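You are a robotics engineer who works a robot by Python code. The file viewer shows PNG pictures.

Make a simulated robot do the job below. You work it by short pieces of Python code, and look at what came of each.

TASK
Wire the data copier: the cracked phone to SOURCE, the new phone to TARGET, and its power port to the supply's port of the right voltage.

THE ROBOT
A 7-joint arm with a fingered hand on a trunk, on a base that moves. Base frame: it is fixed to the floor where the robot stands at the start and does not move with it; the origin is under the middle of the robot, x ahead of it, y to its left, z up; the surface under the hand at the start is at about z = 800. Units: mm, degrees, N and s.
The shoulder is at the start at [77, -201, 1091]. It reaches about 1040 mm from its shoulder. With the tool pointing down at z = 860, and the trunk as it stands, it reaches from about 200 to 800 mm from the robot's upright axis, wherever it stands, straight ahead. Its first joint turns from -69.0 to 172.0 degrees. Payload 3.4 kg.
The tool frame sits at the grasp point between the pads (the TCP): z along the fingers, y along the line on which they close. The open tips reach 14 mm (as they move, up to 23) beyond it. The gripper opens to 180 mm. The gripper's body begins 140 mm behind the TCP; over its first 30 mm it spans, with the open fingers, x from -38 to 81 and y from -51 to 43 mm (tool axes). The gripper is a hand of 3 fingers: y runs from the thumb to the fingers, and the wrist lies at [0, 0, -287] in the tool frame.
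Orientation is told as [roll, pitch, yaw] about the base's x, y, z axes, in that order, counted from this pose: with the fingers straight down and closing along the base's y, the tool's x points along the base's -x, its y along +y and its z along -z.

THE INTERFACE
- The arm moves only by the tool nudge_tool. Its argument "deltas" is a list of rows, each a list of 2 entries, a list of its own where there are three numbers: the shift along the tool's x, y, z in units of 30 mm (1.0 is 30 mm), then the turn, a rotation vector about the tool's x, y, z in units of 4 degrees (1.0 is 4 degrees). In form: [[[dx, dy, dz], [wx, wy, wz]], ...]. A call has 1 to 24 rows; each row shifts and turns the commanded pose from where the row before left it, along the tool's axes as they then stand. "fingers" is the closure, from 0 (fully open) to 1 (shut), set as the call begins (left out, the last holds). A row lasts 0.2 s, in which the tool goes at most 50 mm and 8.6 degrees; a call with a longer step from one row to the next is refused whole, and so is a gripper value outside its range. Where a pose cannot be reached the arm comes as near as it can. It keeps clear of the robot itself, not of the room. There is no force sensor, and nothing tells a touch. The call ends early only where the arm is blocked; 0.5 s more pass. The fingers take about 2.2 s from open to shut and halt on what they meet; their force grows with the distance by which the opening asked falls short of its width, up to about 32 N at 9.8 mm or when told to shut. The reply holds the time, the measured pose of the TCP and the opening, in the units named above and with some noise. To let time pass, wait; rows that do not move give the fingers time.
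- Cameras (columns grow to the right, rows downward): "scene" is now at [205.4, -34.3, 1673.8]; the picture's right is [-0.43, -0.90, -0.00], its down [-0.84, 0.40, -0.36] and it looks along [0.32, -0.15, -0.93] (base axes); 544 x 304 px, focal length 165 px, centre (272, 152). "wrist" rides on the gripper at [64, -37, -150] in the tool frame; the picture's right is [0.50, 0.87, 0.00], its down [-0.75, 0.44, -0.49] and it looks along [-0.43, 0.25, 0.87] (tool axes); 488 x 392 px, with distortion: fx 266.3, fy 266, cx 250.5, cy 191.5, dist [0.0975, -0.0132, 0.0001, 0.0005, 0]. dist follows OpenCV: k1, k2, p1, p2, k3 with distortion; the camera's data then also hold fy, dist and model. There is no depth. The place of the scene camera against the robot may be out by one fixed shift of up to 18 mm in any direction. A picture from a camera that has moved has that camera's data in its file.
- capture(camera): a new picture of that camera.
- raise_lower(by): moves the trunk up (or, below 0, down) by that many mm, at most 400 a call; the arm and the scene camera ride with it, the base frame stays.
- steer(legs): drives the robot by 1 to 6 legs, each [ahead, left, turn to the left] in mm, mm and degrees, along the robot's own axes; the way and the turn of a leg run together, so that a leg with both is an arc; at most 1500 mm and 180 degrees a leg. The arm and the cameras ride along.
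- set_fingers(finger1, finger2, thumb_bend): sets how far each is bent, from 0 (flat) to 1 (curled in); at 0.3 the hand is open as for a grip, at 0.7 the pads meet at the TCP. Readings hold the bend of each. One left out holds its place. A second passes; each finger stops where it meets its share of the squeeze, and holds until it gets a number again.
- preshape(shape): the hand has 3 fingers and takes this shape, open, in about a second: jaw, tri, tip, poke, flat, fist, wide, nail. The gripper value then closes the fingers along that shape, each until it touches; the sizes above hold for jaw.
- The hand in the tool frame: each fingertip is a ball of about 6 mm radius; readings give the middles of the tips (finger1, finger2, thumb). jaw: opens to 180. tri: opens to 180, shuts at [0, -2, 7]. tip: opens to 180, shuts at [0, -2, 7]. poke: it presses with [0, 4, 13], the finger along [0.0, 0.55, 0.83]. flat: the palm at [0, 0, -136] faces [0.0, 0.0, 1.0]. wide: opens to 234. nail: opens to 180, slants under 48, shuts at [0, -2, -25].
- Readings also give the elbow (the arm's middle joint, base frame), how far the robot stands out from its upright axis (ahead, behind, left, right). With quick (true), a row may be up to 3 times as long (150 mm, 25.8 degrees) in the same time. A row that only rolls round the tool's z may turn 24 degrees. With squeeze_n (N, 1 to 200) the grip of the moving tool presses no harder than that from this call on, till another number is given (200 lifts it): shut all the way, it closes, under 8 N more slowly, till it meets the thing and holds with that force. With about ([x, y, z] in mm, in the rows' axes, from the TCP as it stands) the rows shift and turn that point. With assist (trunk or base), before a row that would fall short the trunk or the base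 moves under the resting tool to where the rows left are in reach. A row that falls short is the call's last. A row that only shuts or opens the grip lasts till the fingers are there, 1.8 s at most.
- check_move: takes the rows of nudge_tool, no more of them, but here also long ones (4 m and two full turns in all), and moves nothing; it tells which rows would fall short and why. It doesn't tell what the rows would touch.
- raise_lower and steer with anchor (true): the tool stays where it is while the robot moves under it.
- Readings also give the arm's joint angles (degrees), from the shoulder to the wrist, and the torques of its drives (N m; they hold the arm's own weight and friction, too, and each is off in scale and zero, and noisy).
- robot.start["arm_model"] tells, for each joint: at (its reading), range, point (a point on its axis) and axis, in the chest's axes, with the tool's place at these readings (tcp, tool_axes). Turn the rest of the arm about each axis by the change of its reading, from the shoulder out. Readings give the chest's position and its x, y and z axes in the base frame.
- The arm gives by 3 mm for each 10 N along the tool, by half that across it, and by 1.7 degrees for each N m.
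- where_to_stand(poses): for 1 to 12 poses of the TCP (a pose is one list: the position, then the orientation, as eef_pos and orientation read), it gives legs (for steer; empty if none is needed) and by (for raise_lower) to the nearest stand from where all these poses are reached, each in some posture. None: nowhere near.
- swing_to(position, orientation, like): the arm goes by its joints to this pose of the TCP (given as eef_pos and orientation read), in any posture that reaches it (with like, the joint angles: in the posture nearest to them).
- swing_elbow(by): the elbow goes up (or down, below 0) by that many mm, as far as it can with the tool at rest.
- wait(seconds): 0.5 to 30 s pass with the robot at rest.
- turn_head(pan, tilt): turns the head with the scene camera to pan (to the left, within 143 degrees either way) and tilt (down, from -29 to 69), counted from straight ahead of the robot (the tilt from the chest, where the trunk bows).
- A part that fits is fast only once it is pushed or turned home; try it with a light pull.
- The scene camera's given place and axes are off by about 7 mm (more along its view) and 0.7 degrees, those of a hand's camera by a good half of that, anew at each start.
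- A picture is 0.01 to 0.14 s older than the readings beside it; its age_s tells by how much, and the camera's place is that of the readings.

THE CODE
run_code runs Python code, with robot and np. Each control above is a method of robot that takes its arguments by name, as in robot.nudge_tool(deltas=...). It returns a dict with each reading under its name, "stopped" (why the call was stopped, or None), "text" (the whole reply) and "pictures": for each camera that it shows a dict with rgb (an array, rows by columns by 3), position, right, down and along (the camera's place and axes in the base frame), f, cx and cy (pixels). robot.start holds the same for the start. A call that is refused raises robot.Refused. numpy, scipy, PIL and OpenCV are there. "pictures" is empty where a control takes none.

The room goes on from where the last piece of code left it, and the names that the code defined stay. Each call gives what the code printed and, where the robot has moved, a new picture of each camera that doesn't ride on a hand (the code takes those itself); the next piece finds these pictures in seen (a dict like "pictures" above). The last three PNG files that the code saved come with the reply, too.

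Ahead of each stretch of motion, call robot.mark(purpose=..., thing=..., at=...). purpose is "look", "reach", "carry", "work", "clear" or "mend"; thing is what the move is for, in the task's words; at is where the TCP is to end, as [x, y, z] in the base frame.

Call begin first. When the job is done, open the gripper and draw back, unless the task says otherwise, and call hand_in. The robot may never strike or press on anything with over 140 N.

Request:
begin()

```text
The code runs in /workdir/runs/start0.
clock: 0.0
eef_pos: [426.5, -109.8, 1076.9]
orientation: [0.0, 0.0, 0.0]
grip_width: 179.9
shape: jaw
bend: [0.3, 0.3, 0.3]
fingertips: [[82.4, 47.4, 7.2], [-82.5, 48.1, 7.0], [0.3, -94.9, 7.6]]
joint angles: [120.1, 39.0, -70.5, 105.4, -65.4, 115.1, 164.6]
joint torques: [20.07, -1.16, 7.25, -3.98, 0.93, -0.02, 0.27]
elbow: [375.2, -419.3, 1205.5]
trunk travel left (down, up): [-200.0, 342.0]
robot x, y, heading: [1.1, 1.0, -0.0]
stands out: [539.0, 256.0, 238.0, 503.0]
chest position: [61.8, -4.4, 1093.9]
chest axes: [[0.9808, 0.0007, -0.1949], [0.0, 1.0, 0.0038], [0.1949, -0.0037, 0.9808]]
head pan, tilt: [-25.3, 68.8]
at 0 s; pictures: scene
```

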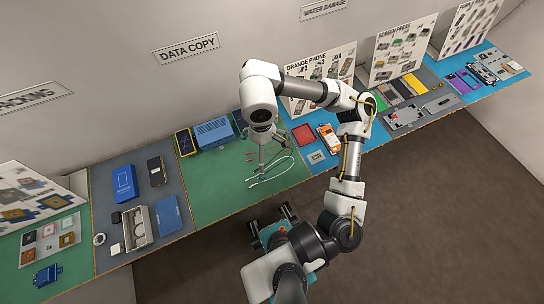

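```python
from PIL import Image
import cv2, json
print({k:(v if k!='pictures' else None) for k,v in robot.start.items()})
def save(p,name,scale=2):
    im=Image.fromarray(p['rgb']); im=im.resize((im.width*scale,im.height*scale),Image.LANCZOS); im.save(name)
r=robot.capture(camera='wrist'); pw=r['pictures']['wrist']; print({k:v for k,v in pw.items() if k!='rgb'}); save(pw,'w.png',3)
r=robot.capture(camera='scene'); ps=r['pictures']['scene']; print({k:v for k,v in ps.items() if k!='rgb'}); save(ps,'s.png',3)
```

```text
{'stopped': None, 'text': 'clock: 0.0\neef_pos: [426.5, -109.8, 1076.9]\norientation: [0.0, 0.0, 0.0]\ngrip_width: 179.9\nshape: jaw\nbend: [0.3, 0.3, 0.3]\nfingertips: [[82.4, 47.4, 7.2], [-82.5, 48.1, 7.0], [0.3, -94.9, 7.6]]\njoint angles: [120.1, 39.0, -70.5, 105.4, -65.4, 115.1, 164.6]\njoint torques: [20.07, -1.16, 7.25, -3.98, 0.93, -0.02, 0.27]\nelbow: [375.2, -419.3, 1205.5]\ntrunk travel left (down, up): [-200.0, 342.0]\nrobot x, y, heading: [1.1, 1.0, -0.0]\nstands out: [539.0, 256.0, 238.0, 503.0]\nchest position: [61.8, -4.4, 1093.9]\nchest axes: [[0.9808, 0.0007, -0.1949], [0.0, 1.0, 0.0038], [0.1949, -0.0037, 0.9808]]\nhead pan, tilt: [-25.3, 68.8]', 'clock': 0.0, 'eef_pos': [426.5, -109.8, 1076.9], 'orientation': [0.0, 0.0, 0.0], 'grip_width': 179.9, 'shape': 'jaw', 'bend': [0.3, 0.3, 0.3], 'fingertips': [[82.4, 47.4, 7.2], [-82.5, 48.1, 7.0], [0.3, -94.9, 7.6]], 'joint angles': [120.1, 39.0, -70.5, 105.4, -65.4, 115.1, 164.6], 'joint torques': [20.07, -1.16, 7.25, -3.98, 0.93, -0.02, 0.27], 'elbow': [375.2, -419.3, 1205.5], 'trunk travel left (down, up)': [-200.0, 342.0], 'robot x, y, heading': [1.1, 1.0, -0.0], 'stands out': [539.0, 256.0, 238.0, 503.0], 'chest position': [61.8, -4.4, 1093.9], 'chest axes': [[0.9808, 0.0007, -0.1949], [0.0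, 1.0, 0.0038], [0.1949, -0.0037, 0.9808]], 'head pan, tilt': [-25.3, 68.8], 'pictures': None, 'arm_model': {'at': [120.11, 38.95, -70.52, 105.45, -65.38, 115.13, 164.61], 'range': [[-66.0, 170.0], [-23.0, 147.0], [-147.0, 147.0], [2.0, 144.0], [-164.0, 164.0], [-115.0, 115.0], [-172.0, 172.0]], 'point': [[15.5, -121.9, 0.4], [15.4, -196.8, 0.7], [92.9, -269.3, 46.3], [284.6, -414.8, 171.5], [325.6, -328.4, 240.8], [299.8, -99.2, 338.7], [310.7, -99.6, 284.8]], 'axis': [[-0.0007, -1.0, 0.0037], [0.505, -0.0036, -0.8631], [0.6708, -0.6277, 0.3951], [-0.6573, -0.2562, 0.7088], [0.1526, 0.8757, 0.4581], [-0.9448, 0.2653, -0.1925], [0.1978, -0.0067, -0.9802]], 'slides': [False, False, False, False, False, False, False], 'tcp': [356.6, -101.2, 57.2], 'tool_axes': [[-0.9802, -0.0001, -0.1978], [0.0012, 1.0, -0.0066], [0.1978, -0.0067, -0.9802]]}}
{'position': array([ 363.5, -148.4, 1227.1]), 'right': array([-0.5   ,  0.866 ,  0.0014]), 'down': array([0.7544, 0.4348, 0.4918]), 'along': array([ 0.4253,  0.2469, -0.8707]), 'f': 266.3, 'cx': 250.5, 'cy': 191.5, 'fy': 266.0, 'dist': array([ 0.0975, -0.0132,  0.0001,  0.0005,  0.    ]), 'model': 'radial', 'age_s': 0.1}
{'position': array([ 205.4,  -34.3, 1673.8]), 'right': array([-0.427 , -0.9042, -0.0017]), 'down': array([-0.8442,  0.3994, -0.3575]), 'along': array([ 0.3239, -0.1512, -0.9339]), 'f': 165.4, 'cx': 272.0, 'cy': 152.0, 'age_s': 0.097}
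at 0 s; pictures: w.png, s.png
```

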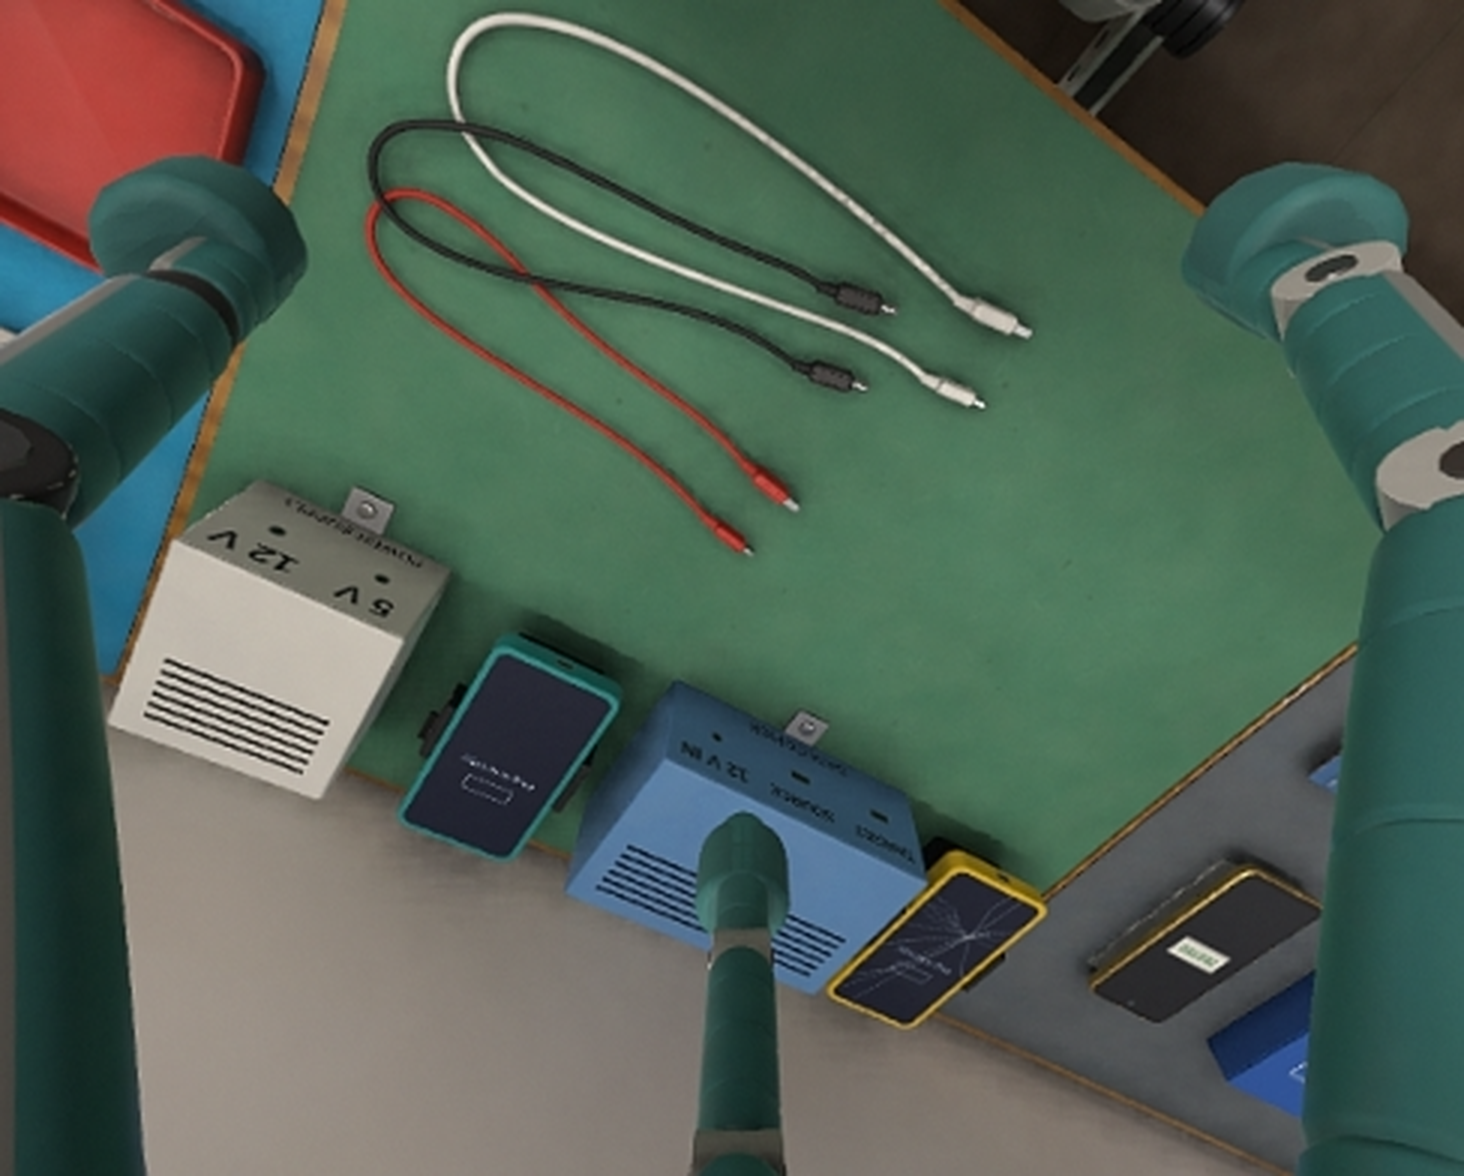

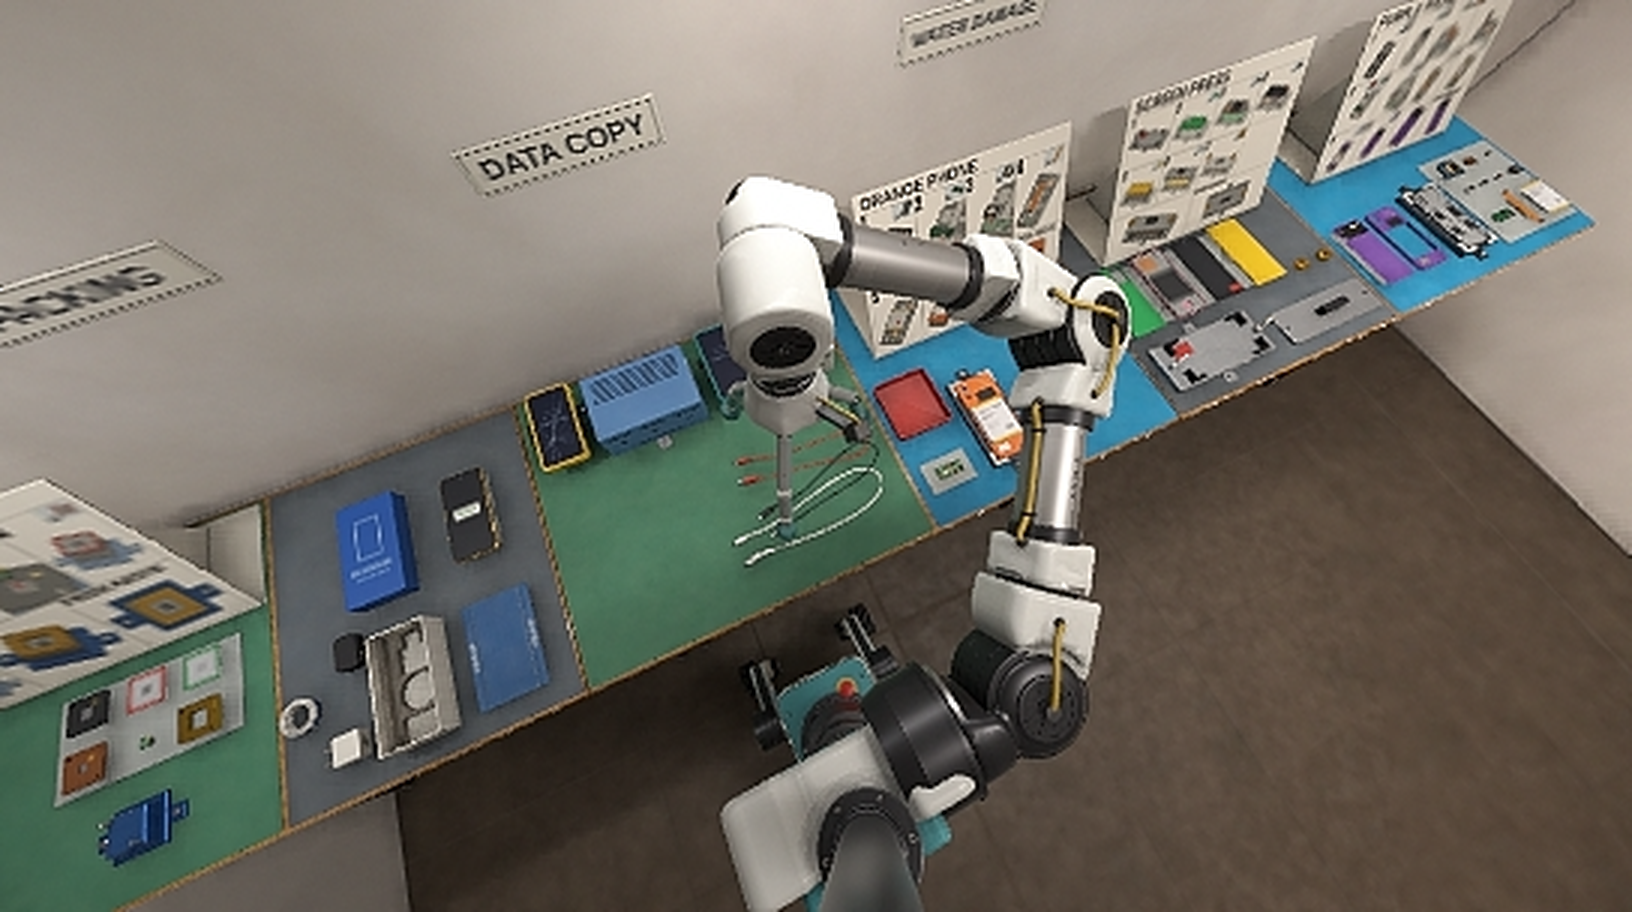

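```python
from scipy.spatial.transform import Rotation as Rot
def grab(cam='wrist',n=6):
    ps=[robot.capture(camera=cam) for i in range(n)]
    p=dict(ps[-1]['pictures'][cam]); 
    p['rgb']=np.mean([q['pictures'][cam]['rgb'].astype(float) for q in ps],0)
    for k in ['position','right','down','along']:
        p[k]=np.mean([q['pictures'][cam][k] for q in ps],0)
    p['r']={k:v for k,v in ps[-1].items() if k not in('pictures','text')}
    return p
def crop(p,box,name,scale=8,rot=0,gamma=1.0,grid=False):
    x0,y0,x1,y1=box
    a=np.clip(p['rgb'],0,255)[y0:y1,x0:x1]/255.
    a=(a**gamma*255).astype(np.uint8)
    im=Image.fromarray(a).resize(((x1-x0)*scale,(y1-y0)*scale),Image.BICUBIC)
    if grid:
        from PIL import ImageDraw
        d=ImageDraw.Draw(im)
        st=grid if isinstance(grid,int) and grid>1 else 10
        for x in range((x0//st+1)*st,x1,st):
            X=(x-x0+0.5)*scale; d.line([X,0,X,8],fill=(255,255,0)); d.text((X+2,8),str(x),fill=(255,255,0))
            for y in range((y0//st+1)*st,y1,st):
                Y=(y-y0+0.5)*scale; d.ellipse([X-1,Y-1,X+1,Y+1],fill=(255,255,0))
        for y in range((y0//st+1)*st,y1,st):
            Y=(y-y0+0.5)*scale; d.line([0,Y,8,Y],fill=(255,255,0)); d.text((10,Y-4),str(y),fill=(255,255,0))
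    if rot: im=im.rotate(rot,expand=True)
    im.save(name)
def KD(p):
    K=np.array([[p['f'],0,p['cx']],[0,p.get('fy',p['f']),p['cy']],[0,0,1.]]); D=np.array(p.get('dist',np.zeros(5)),float); return K,D
def camR(p): 
    R=np.array([p['right'],p['down'],p['along']]).T
    U,S,V=np.linalg.svd(R); return U@V
def ray(p,u,v):
    K,D=KD(p); x=cv2.undistortPoints(np.array([[[u,v]]],float),K,D)[0,0]
    d=camR(p)@np.array([x[0],x[1],1]); return np.array(p['position'],float),d/np.linalg.norm(d)
def onz(p,u,v,z):
    o,d=ray(p,u,v); return o+d*(z-o[2])/d[2]
def proj(p,X):
    K,D=KD(p); X=np.atleast_2d(np.array(X,float)); Xc=(X-p['position'])@camR(p)
    return cv2.projectPoints(Xc,np.zeros(3),np.zeros(3),K,D)[0][:,0].squeeze()
def tri(obs):
    A=np.zeros((3,3));b=np.zeros(3)
    for p,u,v in obs:
        o,d=ray(p,u,v);M=np.eye(3)-np.outer(d,d);A+=M;b+=M@o
    X=np.linalg.solve(A,b)
    return X,[np.round(proj(p,X)-[u,v],2) for p,u,v in obs]
np.set_printoptions(precision=2,suppress=True)
W0=grab('wrist',8); S0=grab('scene',8)
print(W0['r']['clock'],S0['r']['clock'])
crop(W0,(220,80,360,200),'a.png',10,grid=True)
crop(W0,(180,200,360,350),'b.png',8,rot=180,gamma=0.7)
crop(W0,(30,150,220,300),'c.png',8,rot=180,gamma=0.7)
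```

```text
Traceback (most recent call last):
  File "code2", line 49, in <module>
    print(W0['r']['clock'],S0['r']['clock'])
          ~~~~~~~^^^^^^^^^
KeyError: 'clock'
at 0 s; pictures: none, as the robot has not moved
```

```python
print(W0['r'])
crop(W0,(220,80,360,200),'a.png',10,grid=True)
crop(W0,(180,200,360,350),'b.png',8,rot=180,gamma=0.7)
crop(W0,(30,150,220,300),'c.png',8,rot=180,gamma=0.7)
```

```text
{'stopped': None, 'taken': ''}
at 0 s; pictures: a.png, b.png, c.png
```

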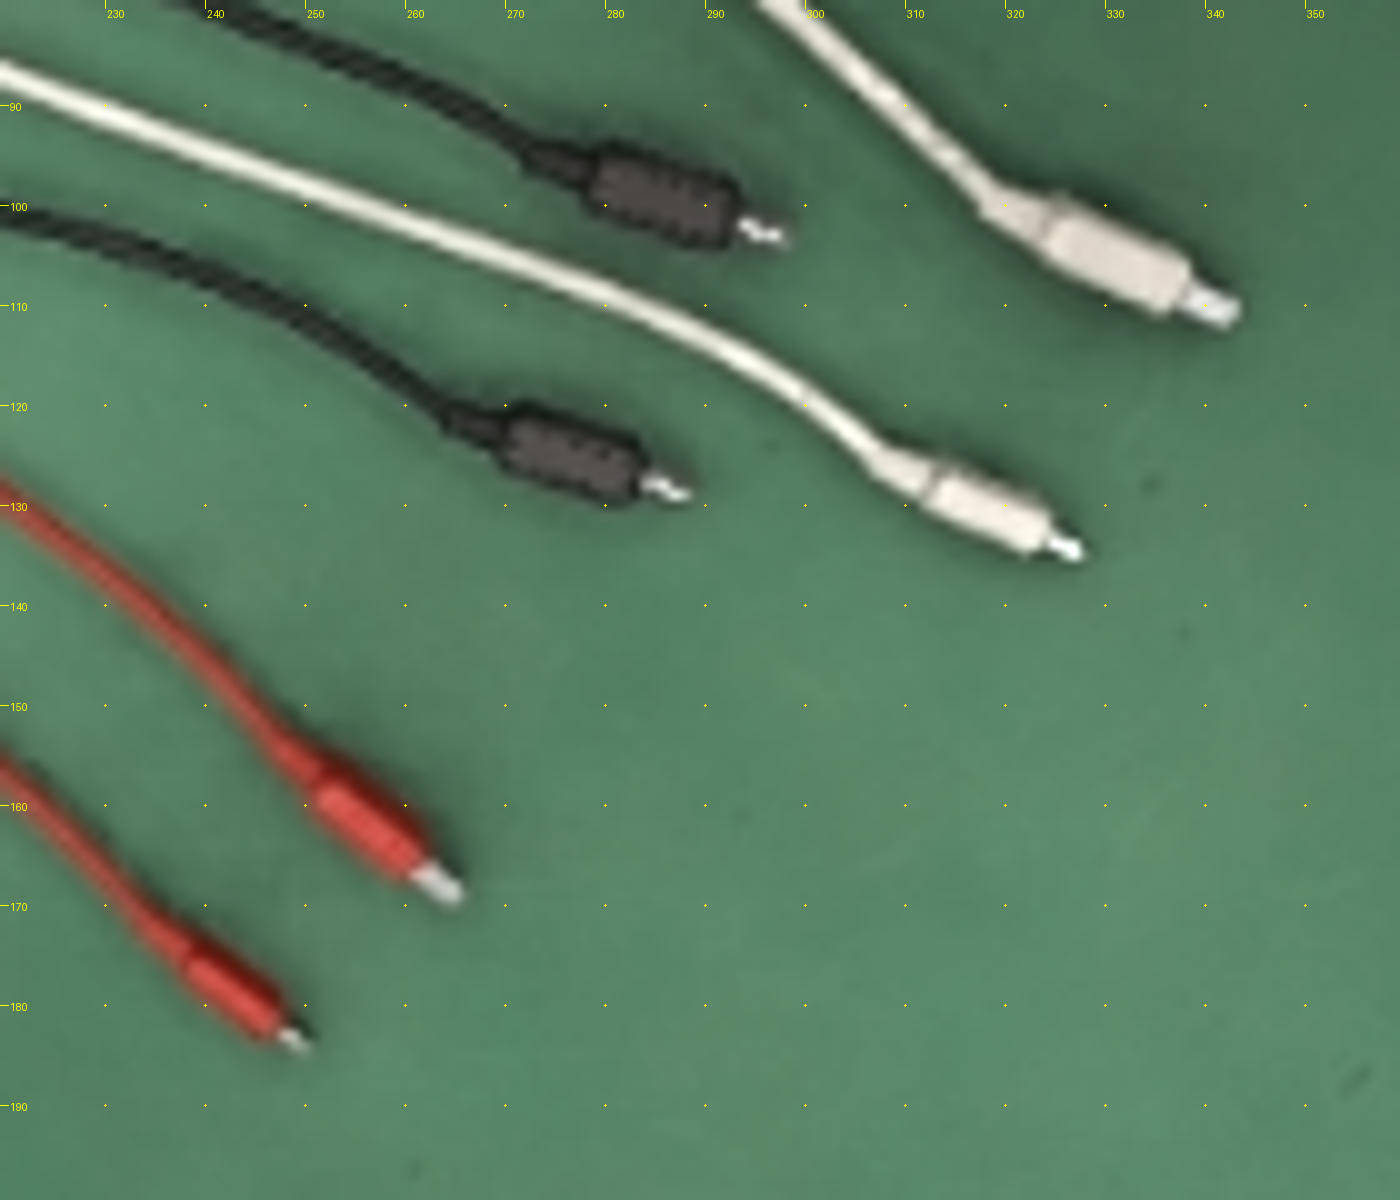

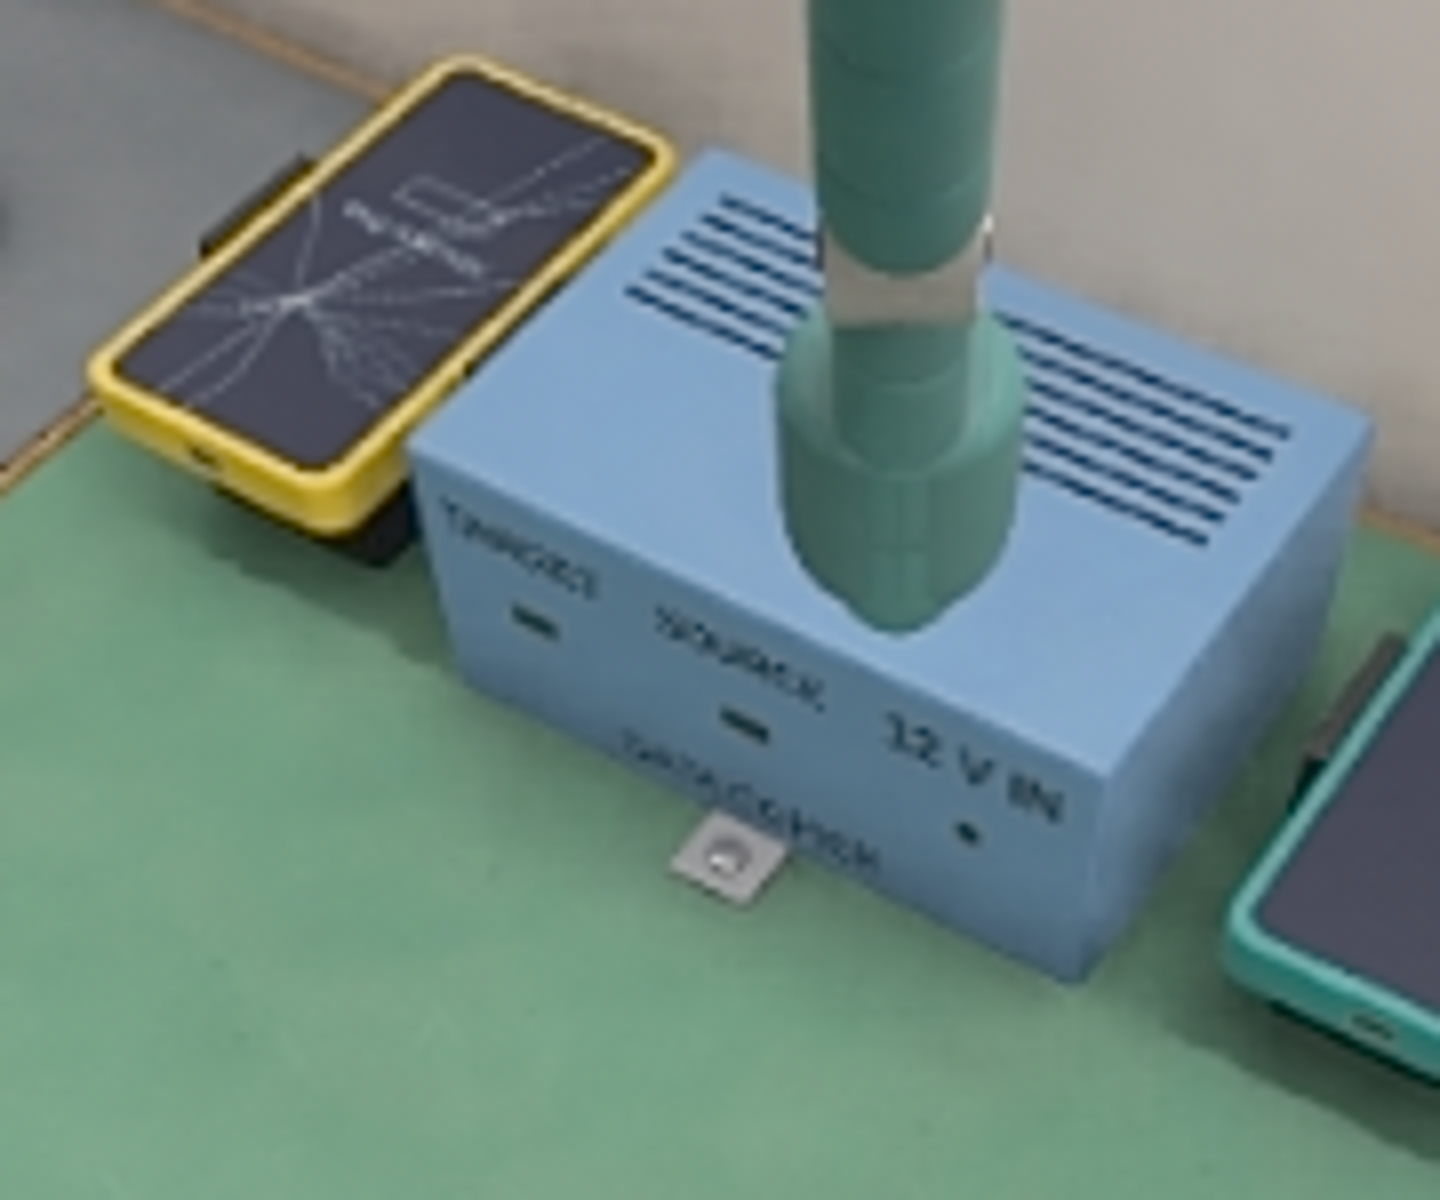

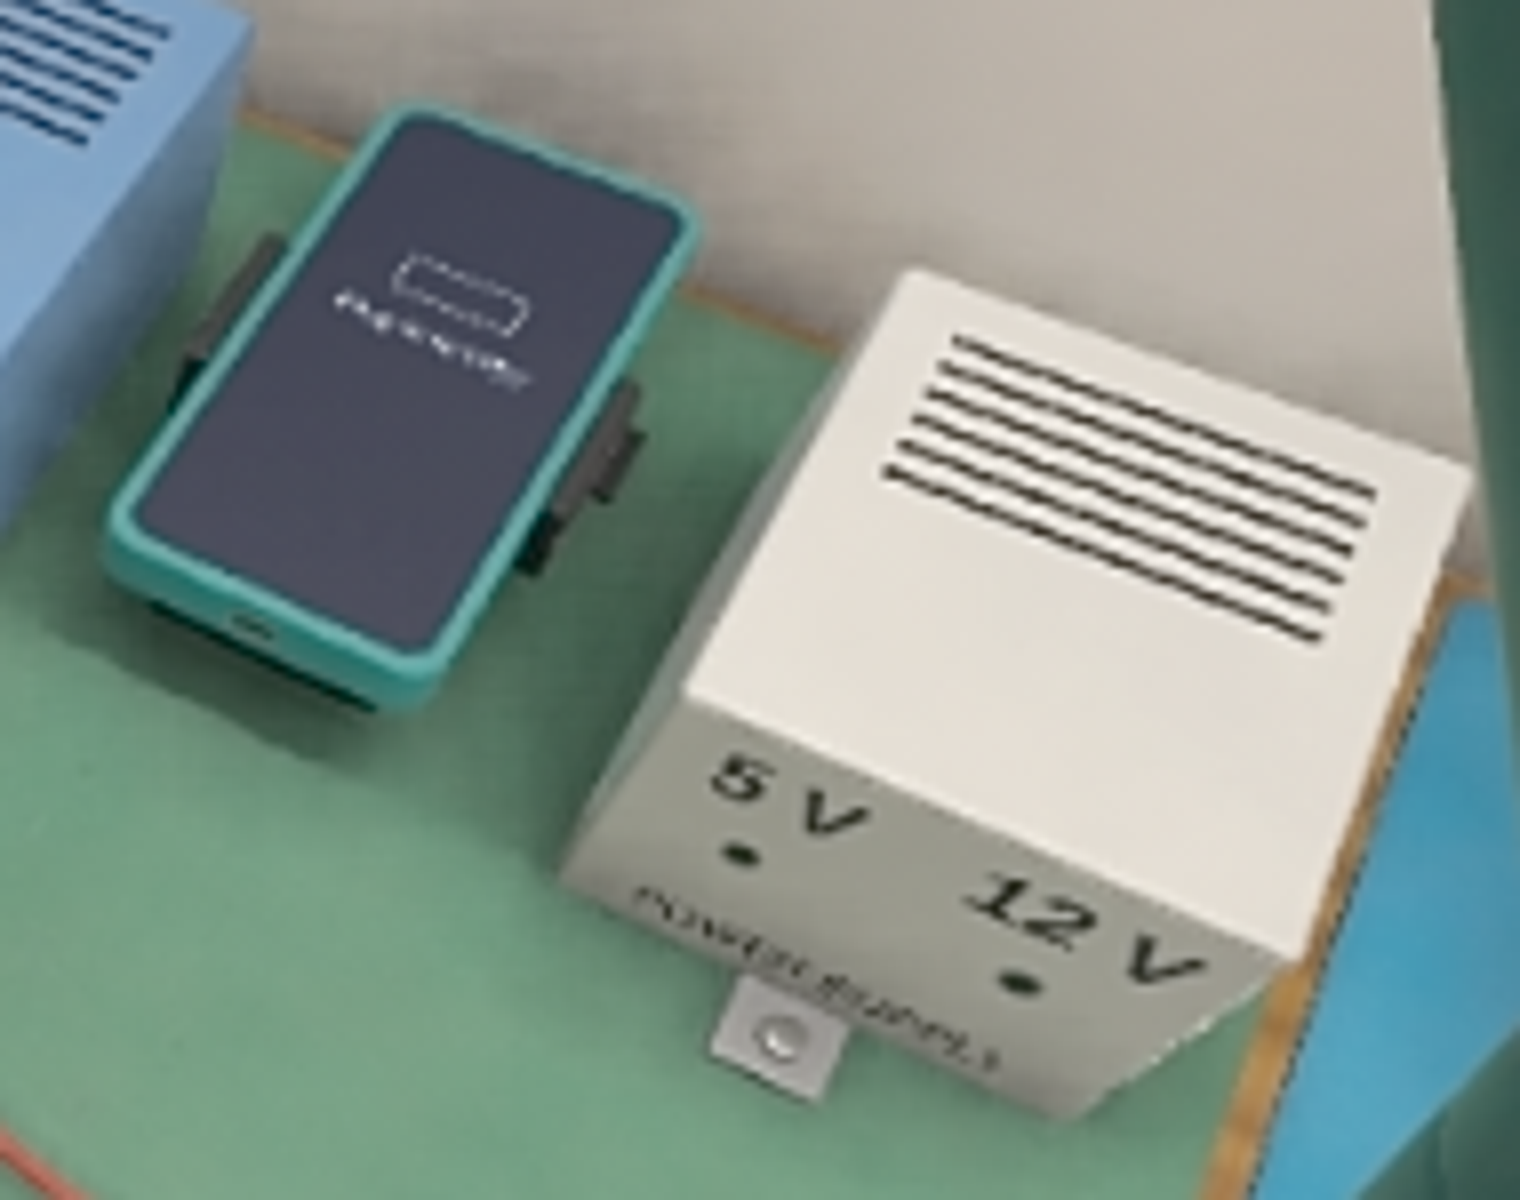

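```python
crop(S0,(165,100,305,200),'a.png',11,grid=True)
crop(W0,(180,200,360,350),'b.png',8,gamma=0.7,grid=True)
crop(W0,(30,150,220,300),'c.png',8,gamma=0.7,grid=True)
for n,(a,b) in dict(wA=((324,103),(343,111)),wC=((313,128.5),(327.5,135)),k1=((279,97.5),(298,103)),k2=((270,123),(288,129)),rA=((252,158),(265.5,169)),rC=((238.5,175.5),(250,184))).items():
    A=onz(W0,*a,806);B=onz(W0,*b,806);d=B-A
    print(n,A,B,np.linalg.norm(d),np.degrees(np.arctan2(d[1],d[0])))
```

```text
wA [381.05  -9.72 806.  ] [376.38  22.66 806.  ] 32.7112631527479 98.20292022299705
wC [420.07  -0.53 806.  ] [417.23  25.92 806.  ] 26.611403549011914 96.1370821331066
k1 [407.64 -72.97 806.  ] [400.08 -43.71 806.  ] 30.22553071583003 104.49768669232294
k2 [446.33 -64.43 806.  ] [440.19 -34.48 806.  ] 30.582265204902424 101.59254945573437
rA [511.44 -59.39 806.  ] [517.42 -28.87 806.  ] 31.09357576257022 78.91797195848879
rC [551.74 -63.38 806.  ] [556.28 -37.46 806.  ] 26.313903750451004 80.05259717212793
at 0 s; pictures: a.png, b.png, c.png
```

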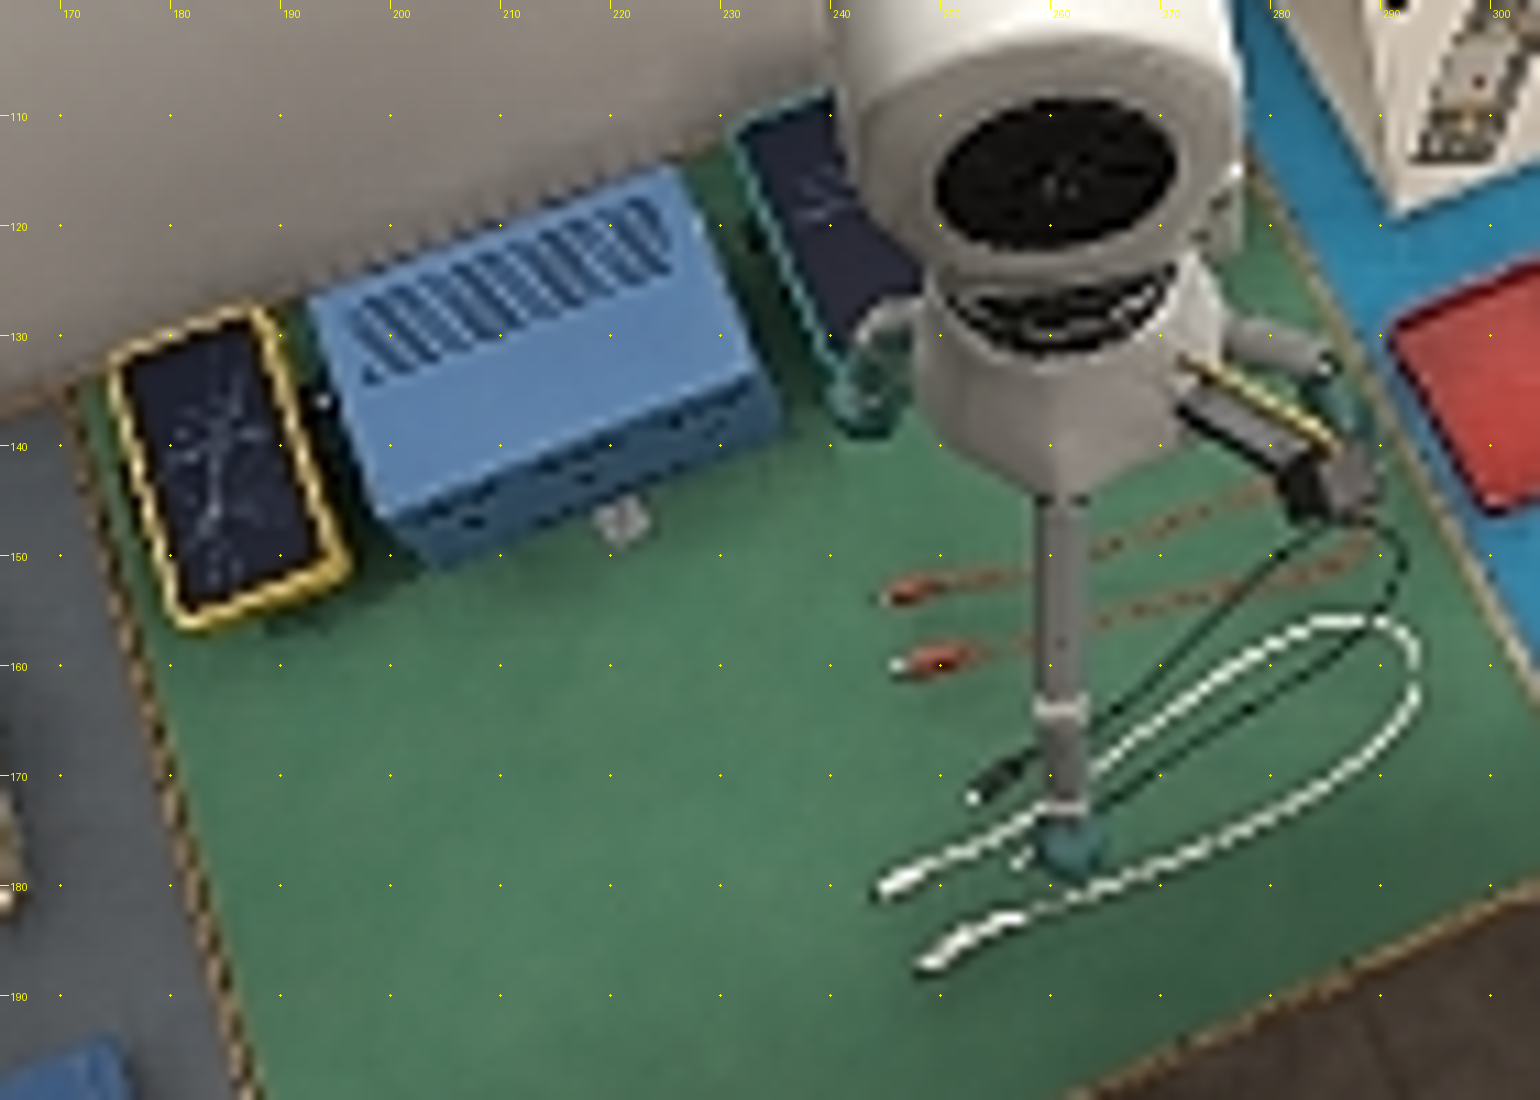

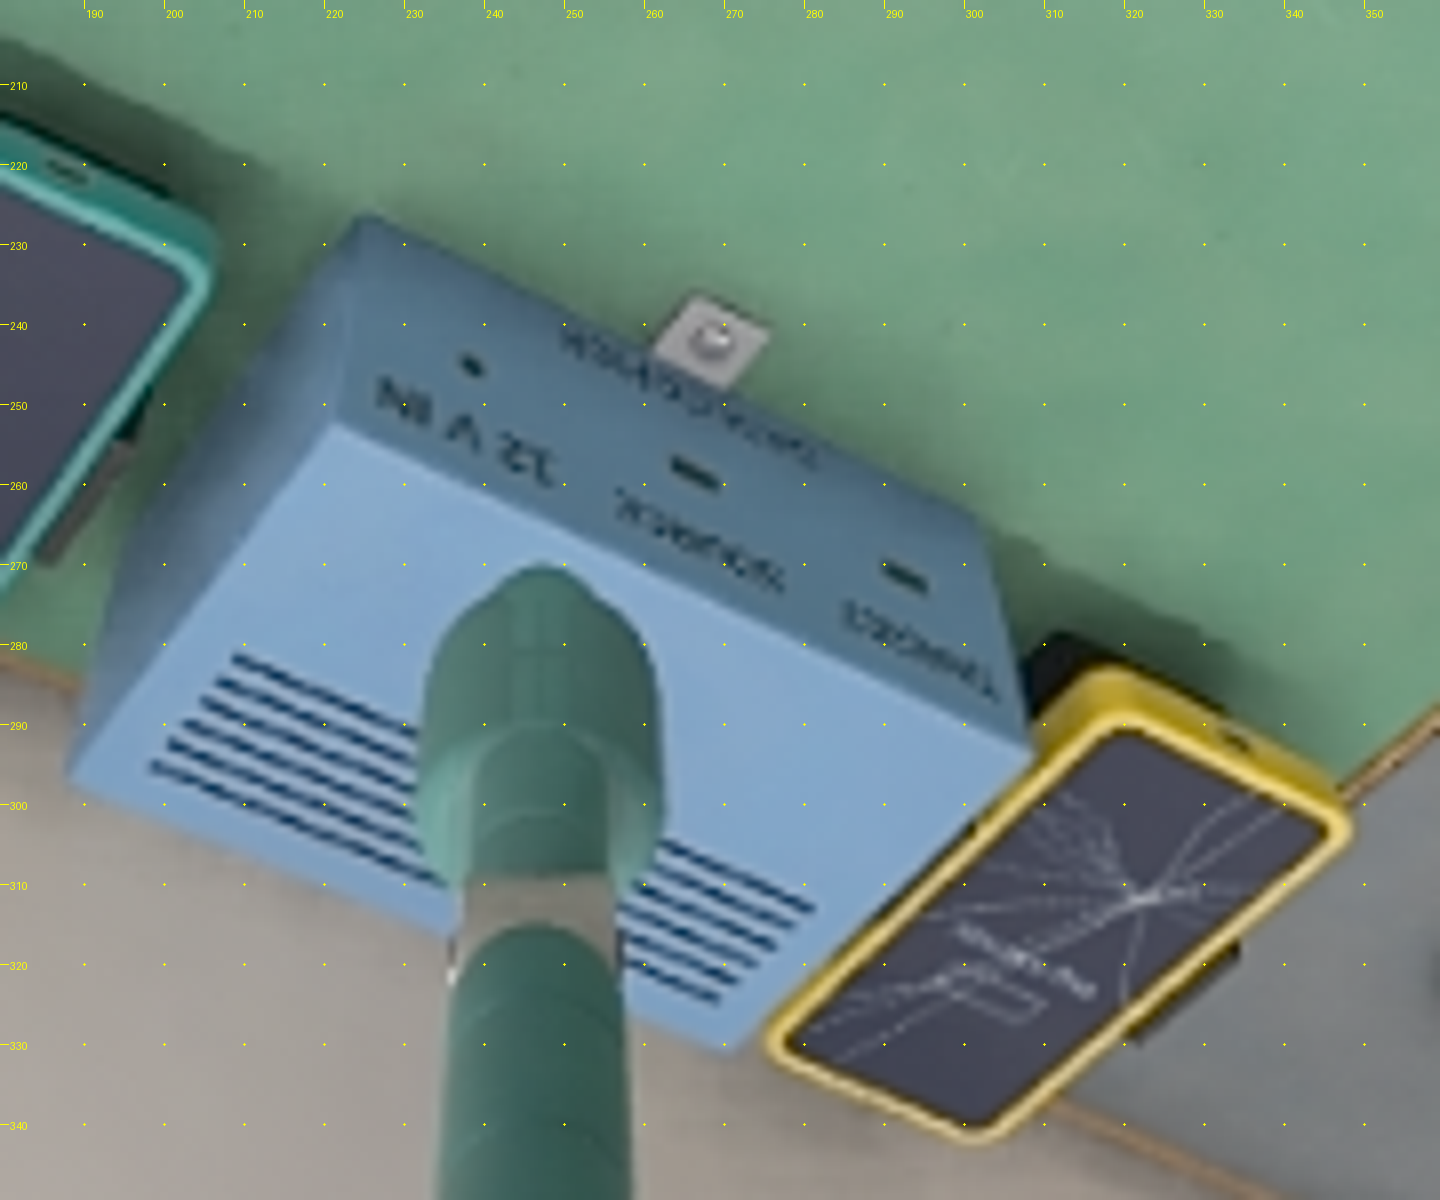

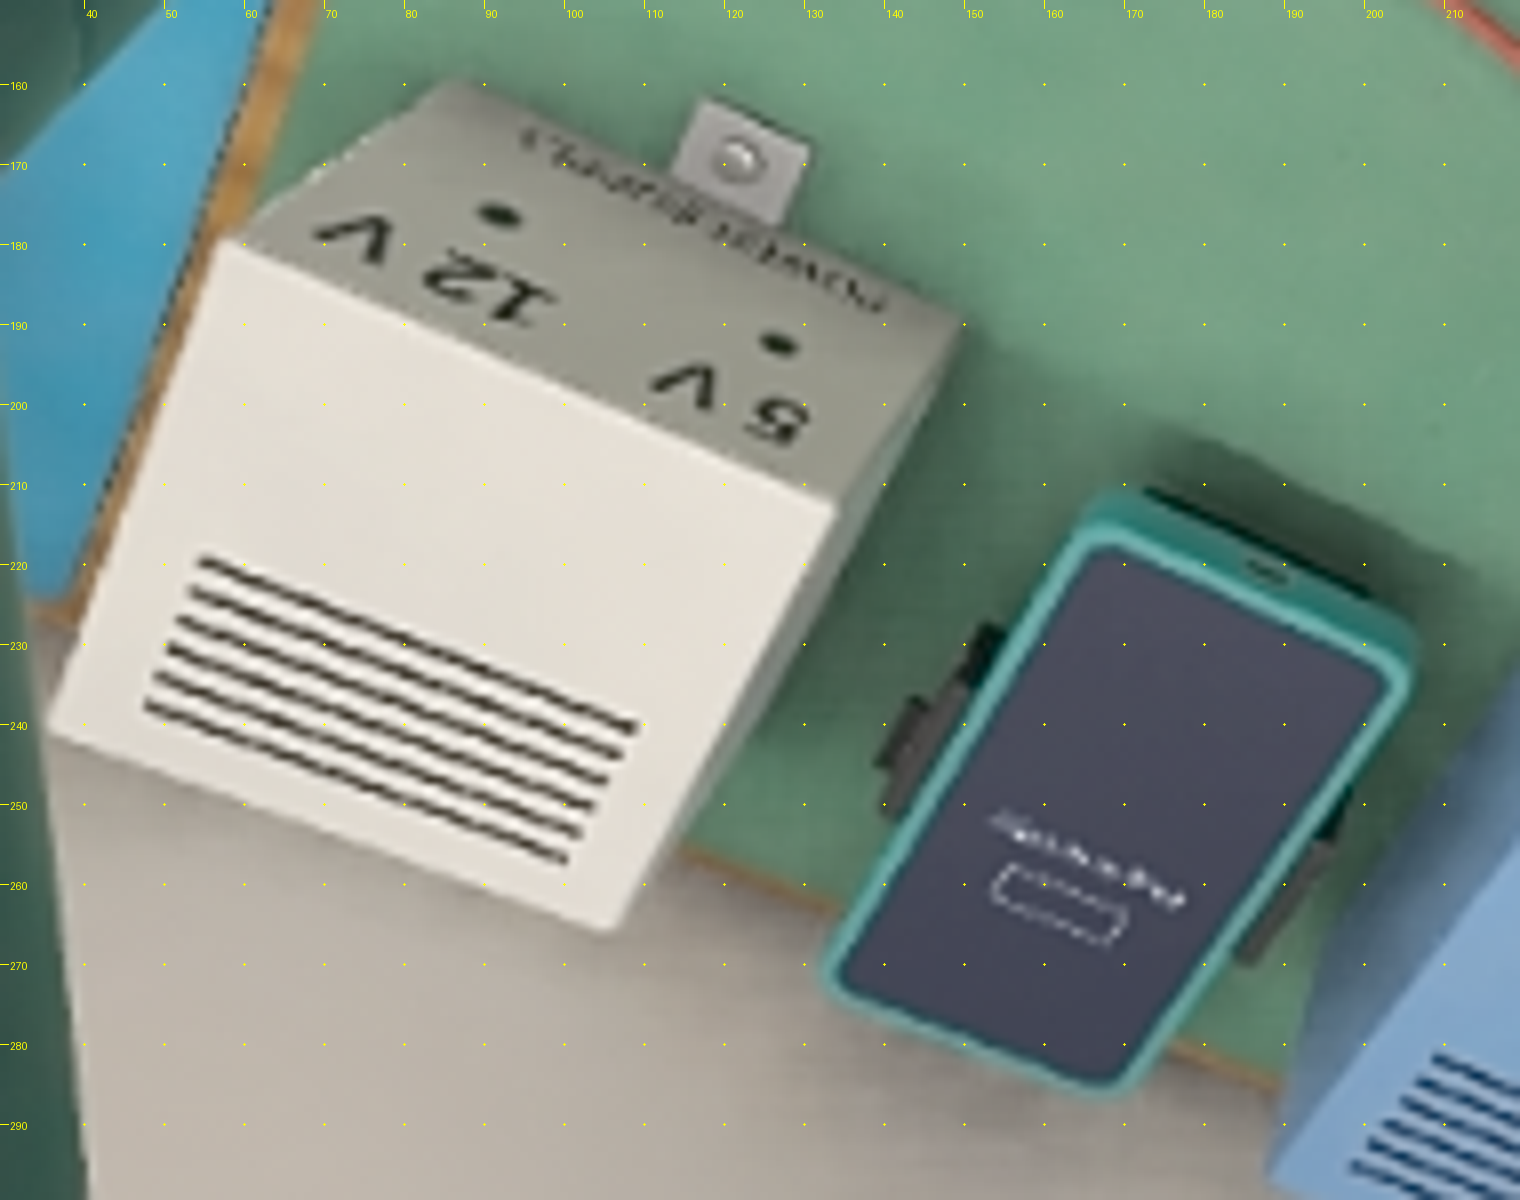

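```python
def onplane(p,u,v,P,n):
    o,d=ray(p,u,v); return o+d*np.dot(P-o,n)/np.dot(d,n)
c0=onz(W0,225,226,800);c1=onz(W0,301.5,263.5,800);print('copier',c0,c1,np.degrees(np.arctan2(*(c1-c0)[[1,0]])),np.linalg.norm(c1-c0))
n=np.cross(c1-c0,[0,0,1]);n/=np.linalg.norm(n)
for nm,uv in dict(t0=(221,252.5),t1=(308.3,293.5),pw=(238.3,245),src=(266.2,258.5),tgt=(292.5,271.5)).items(): print(nm,onplane(W0,*uv,c0,n))
s0=onz(W0,85.5,158.5,800);s1=onz(W0,150.5,189.5,800);print('supply',s0,s1,np.degrees(np.arctan2(*(s1-s0)[[1,0]])),np.linalg.norm(s1-s0))
n=np.cross(s1-s0,[0,0,1]);n/=np.linalg.norm(n)
for nm,uv in dict(t0=(56.5,179),t1=(134,213),v12=(91.8,176.3),v5=(126.7,192.6)).items(): print(nm,onplane(W0,*uv,s0,n))
for z in (830,840,850): print(z,onz(W0,187.7,220.8,z),onz(W0,333.9,292,z))
print(tri([(W0,221,252.5),(S0,233,133.2)]),tri([(W0,308.3,293.5),(S0,199,146.5)]),tri([(W0,268.3,242),(S0,221,147)]),tri([(W0,265.5,169),(S0,245.5,160)]),tri([(W0,343,111),(S0,248,187.5)]))
cab=dict(white=[(965,305),(850,200),(700,100),(560,25),(500,18),(455,60),(465,135),(530,205),(650,265),(850,335),(930,380)],
 black=[(835,293),(700,230),(560,160),(450,124),(390,135),(375,185),(420,240),(520,280),(700,318),(805,368)],
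 red=[(755,472),(650,380),(540,285),(470,220),(410,192),(372,220),(390,280),(480,355),(620,440),(720,528)])
for k,v in cab.items():
    P=np.array([onz(W0,a/3,b/3,802) for a,b in v]); print(k,np.linalg.norm(np.diff(P,axis=0),axis=1).sum()); print(P[:,:2].round().tolist())
print(robot.start['arm_model'])
```

```text
copier [665.44 -31.76 800.  ] [671.43 156.54 800.  ] 88.17805114116332 188.40012288520919
t0 [665.42 -32.39 875.9 ]
t1 [671.4  155.6  877.15]
pw [666.47   0.49 836.64]
src [668.48  63.55 837.25]
tgt [670.47 126.12 838.26]
supply [ 654.71 -297.27  800.  ] [ 658.9  -186.21  800.  ] 87.83476688962355 111.140152203379
t0 [ 654.72 -296.79  875.51]
t1 [ 658.88 -186.74  875.99]
v12 [ 655.77 -269.2   836.55]
v5 [ 657.85 -214.04  837.28]
830 [ 667.24 -103.92  830.  ] [681.28 239.68 830.  ]
840 [ 659.59 -105.04  840.  ] [673.27 229.9  840.  ]
850 [ 651.94 -106.16  850.  ] [665.27 220.13 850.  ]
(array([692.35, -20.14, 841.99]), [array([ 1.03, -0.57]), array([ 0.09, -0.37])]) (array([686.58, 173.03, 857.23]), [array([ 0.75, -0.69]), array([-0.  , -0.37])]) (array([676.76,  78.63, 770.8 ]), [array([ 0.14, -0.13]), array([-0.  , -0.07])]) (array([529.78, -22.24, 784.28]), [array([-1.05,  2.03]), array([0.31, 0.67])]) (array([377.92,  20.76, 813.25]), [array([-0.24,  1.4 ]), array([0.3 , 0.25])])
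white 554.7397377135653
[[381.0, -13.0], [371.0, -90.0], [371.0, -170.0], [379.0, -233.0], [390.0, -256.0], [413.0, -267.0], [438.0, -255.0], [449.0, -220.0], [444.0, -159.0], [422.0, -55.0], [421.0, -5.0]]
black 468.54710222830806
[[409.0, -73.0], [417.0, -145.0], [425.0, -215.0], [437.0, -262.0], [455.0, -283.0], [478.0, -284.0], [490.0, -259.0], [483.0, -212.0], [453.0, -126.0], [448.0, -66.0]]
red 475.2797432675826
[[512.0, -60.0], [495.0, -134.0], [480.0, -203.0], [470.0, -242.0], [473.0, -269.0], [494.0, -281.0], [516.0, -266.0], [528.0, -216.0], [533.0, -134.0], [553.0, -60.0]]
{'at': [120.11, 38.95, -70.52, 105.45, -65.38, 115.13, 164.61], 'range': [[-66.0, 170.0], [-23.0, 147.0], [-147.0, 147.0], [2.0, 144.0], [-164.0, 164.0], [-115.0, 115.0], [-172.0, 172.0]], 'point': [[15.5, -121.9, 0.4], [15.4, -196.8, 0.7], [92.9, -269.3, 46.3], [284.6, -414.8, 171.5], [325.6, -328.4, 240.8], [299.8, -99.2, 338.7], [310.7, -99.6, 284.8]], 'axis': [[-0.0007, -1.0, 0.0037], [0.505, -0.0036, -0.8631], [0.6708, -0.6277, 0.3951], [-0.6573, -0.2562, 0.7088], [0.1526, 0.8757, 0.4581], [-0.9448, 0.2653, -0.1925], [0.1978, -0.0067, -0.9802]], 'slides': [False, False, False, False, False, False, False], 'tcp': [356.6, -101.2, 57.2], 'tool_axes': [[-0.9802, -0.0001, -0.1978], [0.0012, 1.0, -0.0066], [0.1978, -0.0067, -0.9802]]}
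at 0 s; pictures: none, as the robot has not moved
```

```python
AM=robot.start['arm_model']
R0=np.diag([-1.,1,-1])
def ori2R(o): return Rot.from_euler('xyz',o,degrees=True).as_matrix()@R0
def R2ori(R): return Rot.from_matrix(R@R0.T).as_euler('xyz',degrees=True)
last=dict(robot.start)
def fk(q,st=None,allp=False):
    st=st or last
    C=np.array(st['chest axes']).T; c=np.array(st['chest position'])
    R=np.eye(3);t=np.zeros(3);pts=[]
    for i in range(7):
        a=np.array(AM['axis'][i]);a=a/np.linalg.norm(a);p=np.array(AM['point'][i])
        pts.append(C@(R@p+t)+c)
        Ri=Rot.from_rotvec(a*np.radians(q[i]-AM['at'][i])).as_matrix()
        t=t+R@(p-Ri@p);R=R@Ri
    P=C@(R@np.array(AM['tcp'])+t)+c; Rt=C@R@np.array(AM['tool_axes']).T
    return (P,Rt,pts) if allp else (P,Rt)
print(fk(last['joint angles']))
from scipy.optimize import least_squares
lo=np.array(AM['range'])[:,0];hi=np.array(AM['range'])[:,1]
def ik(P,R,q0,w=0.05):
    def f(q):
        p,r=fk(q); return np.r_[p-P,200*Rot.from_matrix(r@R.T).as_rotvec(),w*(q-q0)]
    s=least_squares(f,np.clip(q0,lo+1,hi-1),bounds=(lo,hi)); return s.x,np.linalg.norm(s.fun[:6])
def Rgrip(az,th,phi=150,roll=0):
    # plug points along base azimuth az; hand leans back by th; plug points to tool azimuth phi
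    a=np.array([np.cos(np.radians(az)),np.sin(np.radians(az)),0]);z=np.array([0,0,1.]);t=np.radians(th)
    tz=a*np.sin(t)-z*np.cos(t); f=a*np.cos(t)+z*np.sin(t); s=np.cross(tz,f)
    p=np.radians(phi)
    R=np.array([f*np.cos(p)-s*np.sin(p),f*np.sin(p)+s*np.cos(p),tz]).T
    return Rot.from_rotvec(a*np.radians(roll)).as_matrix()@R
q0=np.array(last['joint angles'])
for phi in (150,270):
  for th in (15,30):
    print('phi',phi,'th',th)
    q=q0
    for nm,P,az in [('k2',(444,-53,815),102),('sup',(635,-269,845),-2),('k1',(405,-62,815),104),('pw',(645,0,845),-2),('rA',(514,-48,815),79),('yel',(650,232,845),-2),('wA',(380,0,815),98)]:
        R=Rgrip(az,th,phi); q,e=ik(np.array(P,float),R,q); print(nm,R2ori(R).round(),q.round(),round(e,1))
crop(S0,(225,60,305,190),'a.png',10)
```

```text
(array([ 423.1 , -105.66, 1080.29]), array([[-1.,  0.,  0.],
       [ 0.,  1., -0.],
       [-0., -0., -1.]]))
phi 150 th 15
k2 [  8. -13.  71.] [ 91.  48. -78. 116. -86.  84.  86.] 0.1
sup [  8. -13. -33.] [  95.   58.  -75.   97. -102.   88.  160.] 0.1
k1 [  8. -13.  73.] [ 87.  50. -75. 123. -87.  86.  88.] 0.1
pw [  8. -13. -33.] [  76.   15.  -47.   90. -133.  115.  172.] 0.2
rA [  8. -13.  48.] [  65.   34.  -43.  109. -107.  107.  100.] 0.1
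yel [  8. -13. -33.] [  81.  -18.  -44.   59. -152.  109.  172.] 0.1
wA [  8. -13.  67.] [  59.   26.  -43.  126. -105.  115.  101.] 0.1
phi 150 th 30
k2 [ 16. -26.  68.] [ 80.  56. -73. 115. -79.  74.  72.] 0.1
sup [ 16. -26. -36.] [  83.   64.  -63.  112. -115.   82.  166.] 0.1
k1 [ 16. -26.  70.] [ 68.  57. -58. 121. -82.  80.  74.] 0.1
pw [ 16. -26. -36.] [  68.   16.  -43.  106. -148.  114.  172.] 0.1
rA [ 16. -26.  45.] [  49.   34.  -25.  113. -107.  101.   91.] 0.1
yel [ 16. -26. -36.] [  74.  -15.  -47.   76. -164.  109.  172.] 9.8
wA [ 16. -26.  64.] [  42.   26.  -24.  127. -105.  113.   88.] 0.1
phi 270 th 15
k2 [ -15.    0. -168.] [ 135.   42. -125.  138.  104.  -50.  161.] 0.3
sup [-15.  -0.  88.] [ 140.   43. -147.   87.  146.  -57.  172.] 119.0
k1 [ -15.    0. -166.] [ 150.   34. -141.  144.  111.  -35.  158.] 0.3
pw [-15.  -0.  88.] [ 141.   17. -147.   98.  164.  -29.  172.] 143.6
rA [-15.   0. 169.] [ 151.   20. -147.  129.  124.  -25.  167.] 0.2
yel [-15.  -0.  88.] [ 130.   -6. -136.   74.  164.  -35.  172.] 189.4
wA [ -15.    0. -172.] [ 162.    4. -143.  142.  149.  -11.  144.] 0.1
phi 270 th 30
k2 [ -30.    0. -168.] [ 118.   57. -111.  136.  107.  -52.  149.] 0.3
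sup [-30.   0.  88.] [ 143.   56. -147.  100.  137.  -40.  172.] 130.3
k1 [ -30.    0. -166.] [ 143.   50. -138.  142.  117.  -36.  141.] 0.0
pw [-30.   0.  88.] [ 141.   23. -147.  110.  164.   -5.  172.] 144.1
rA [-30.  -0. 169.] [ 146.   37. -147.  134.  109.  -20.  169.] 0.3
yel [-30.   0.  88.] [ 133.    1. -138.   99.  164.    4.  172.] 185.0
wA [ -30.    0. -172.] [ 155.   20. -147.  144.  149.   -8.  130.] 0.2
at 0 s; pictures: a.png
```

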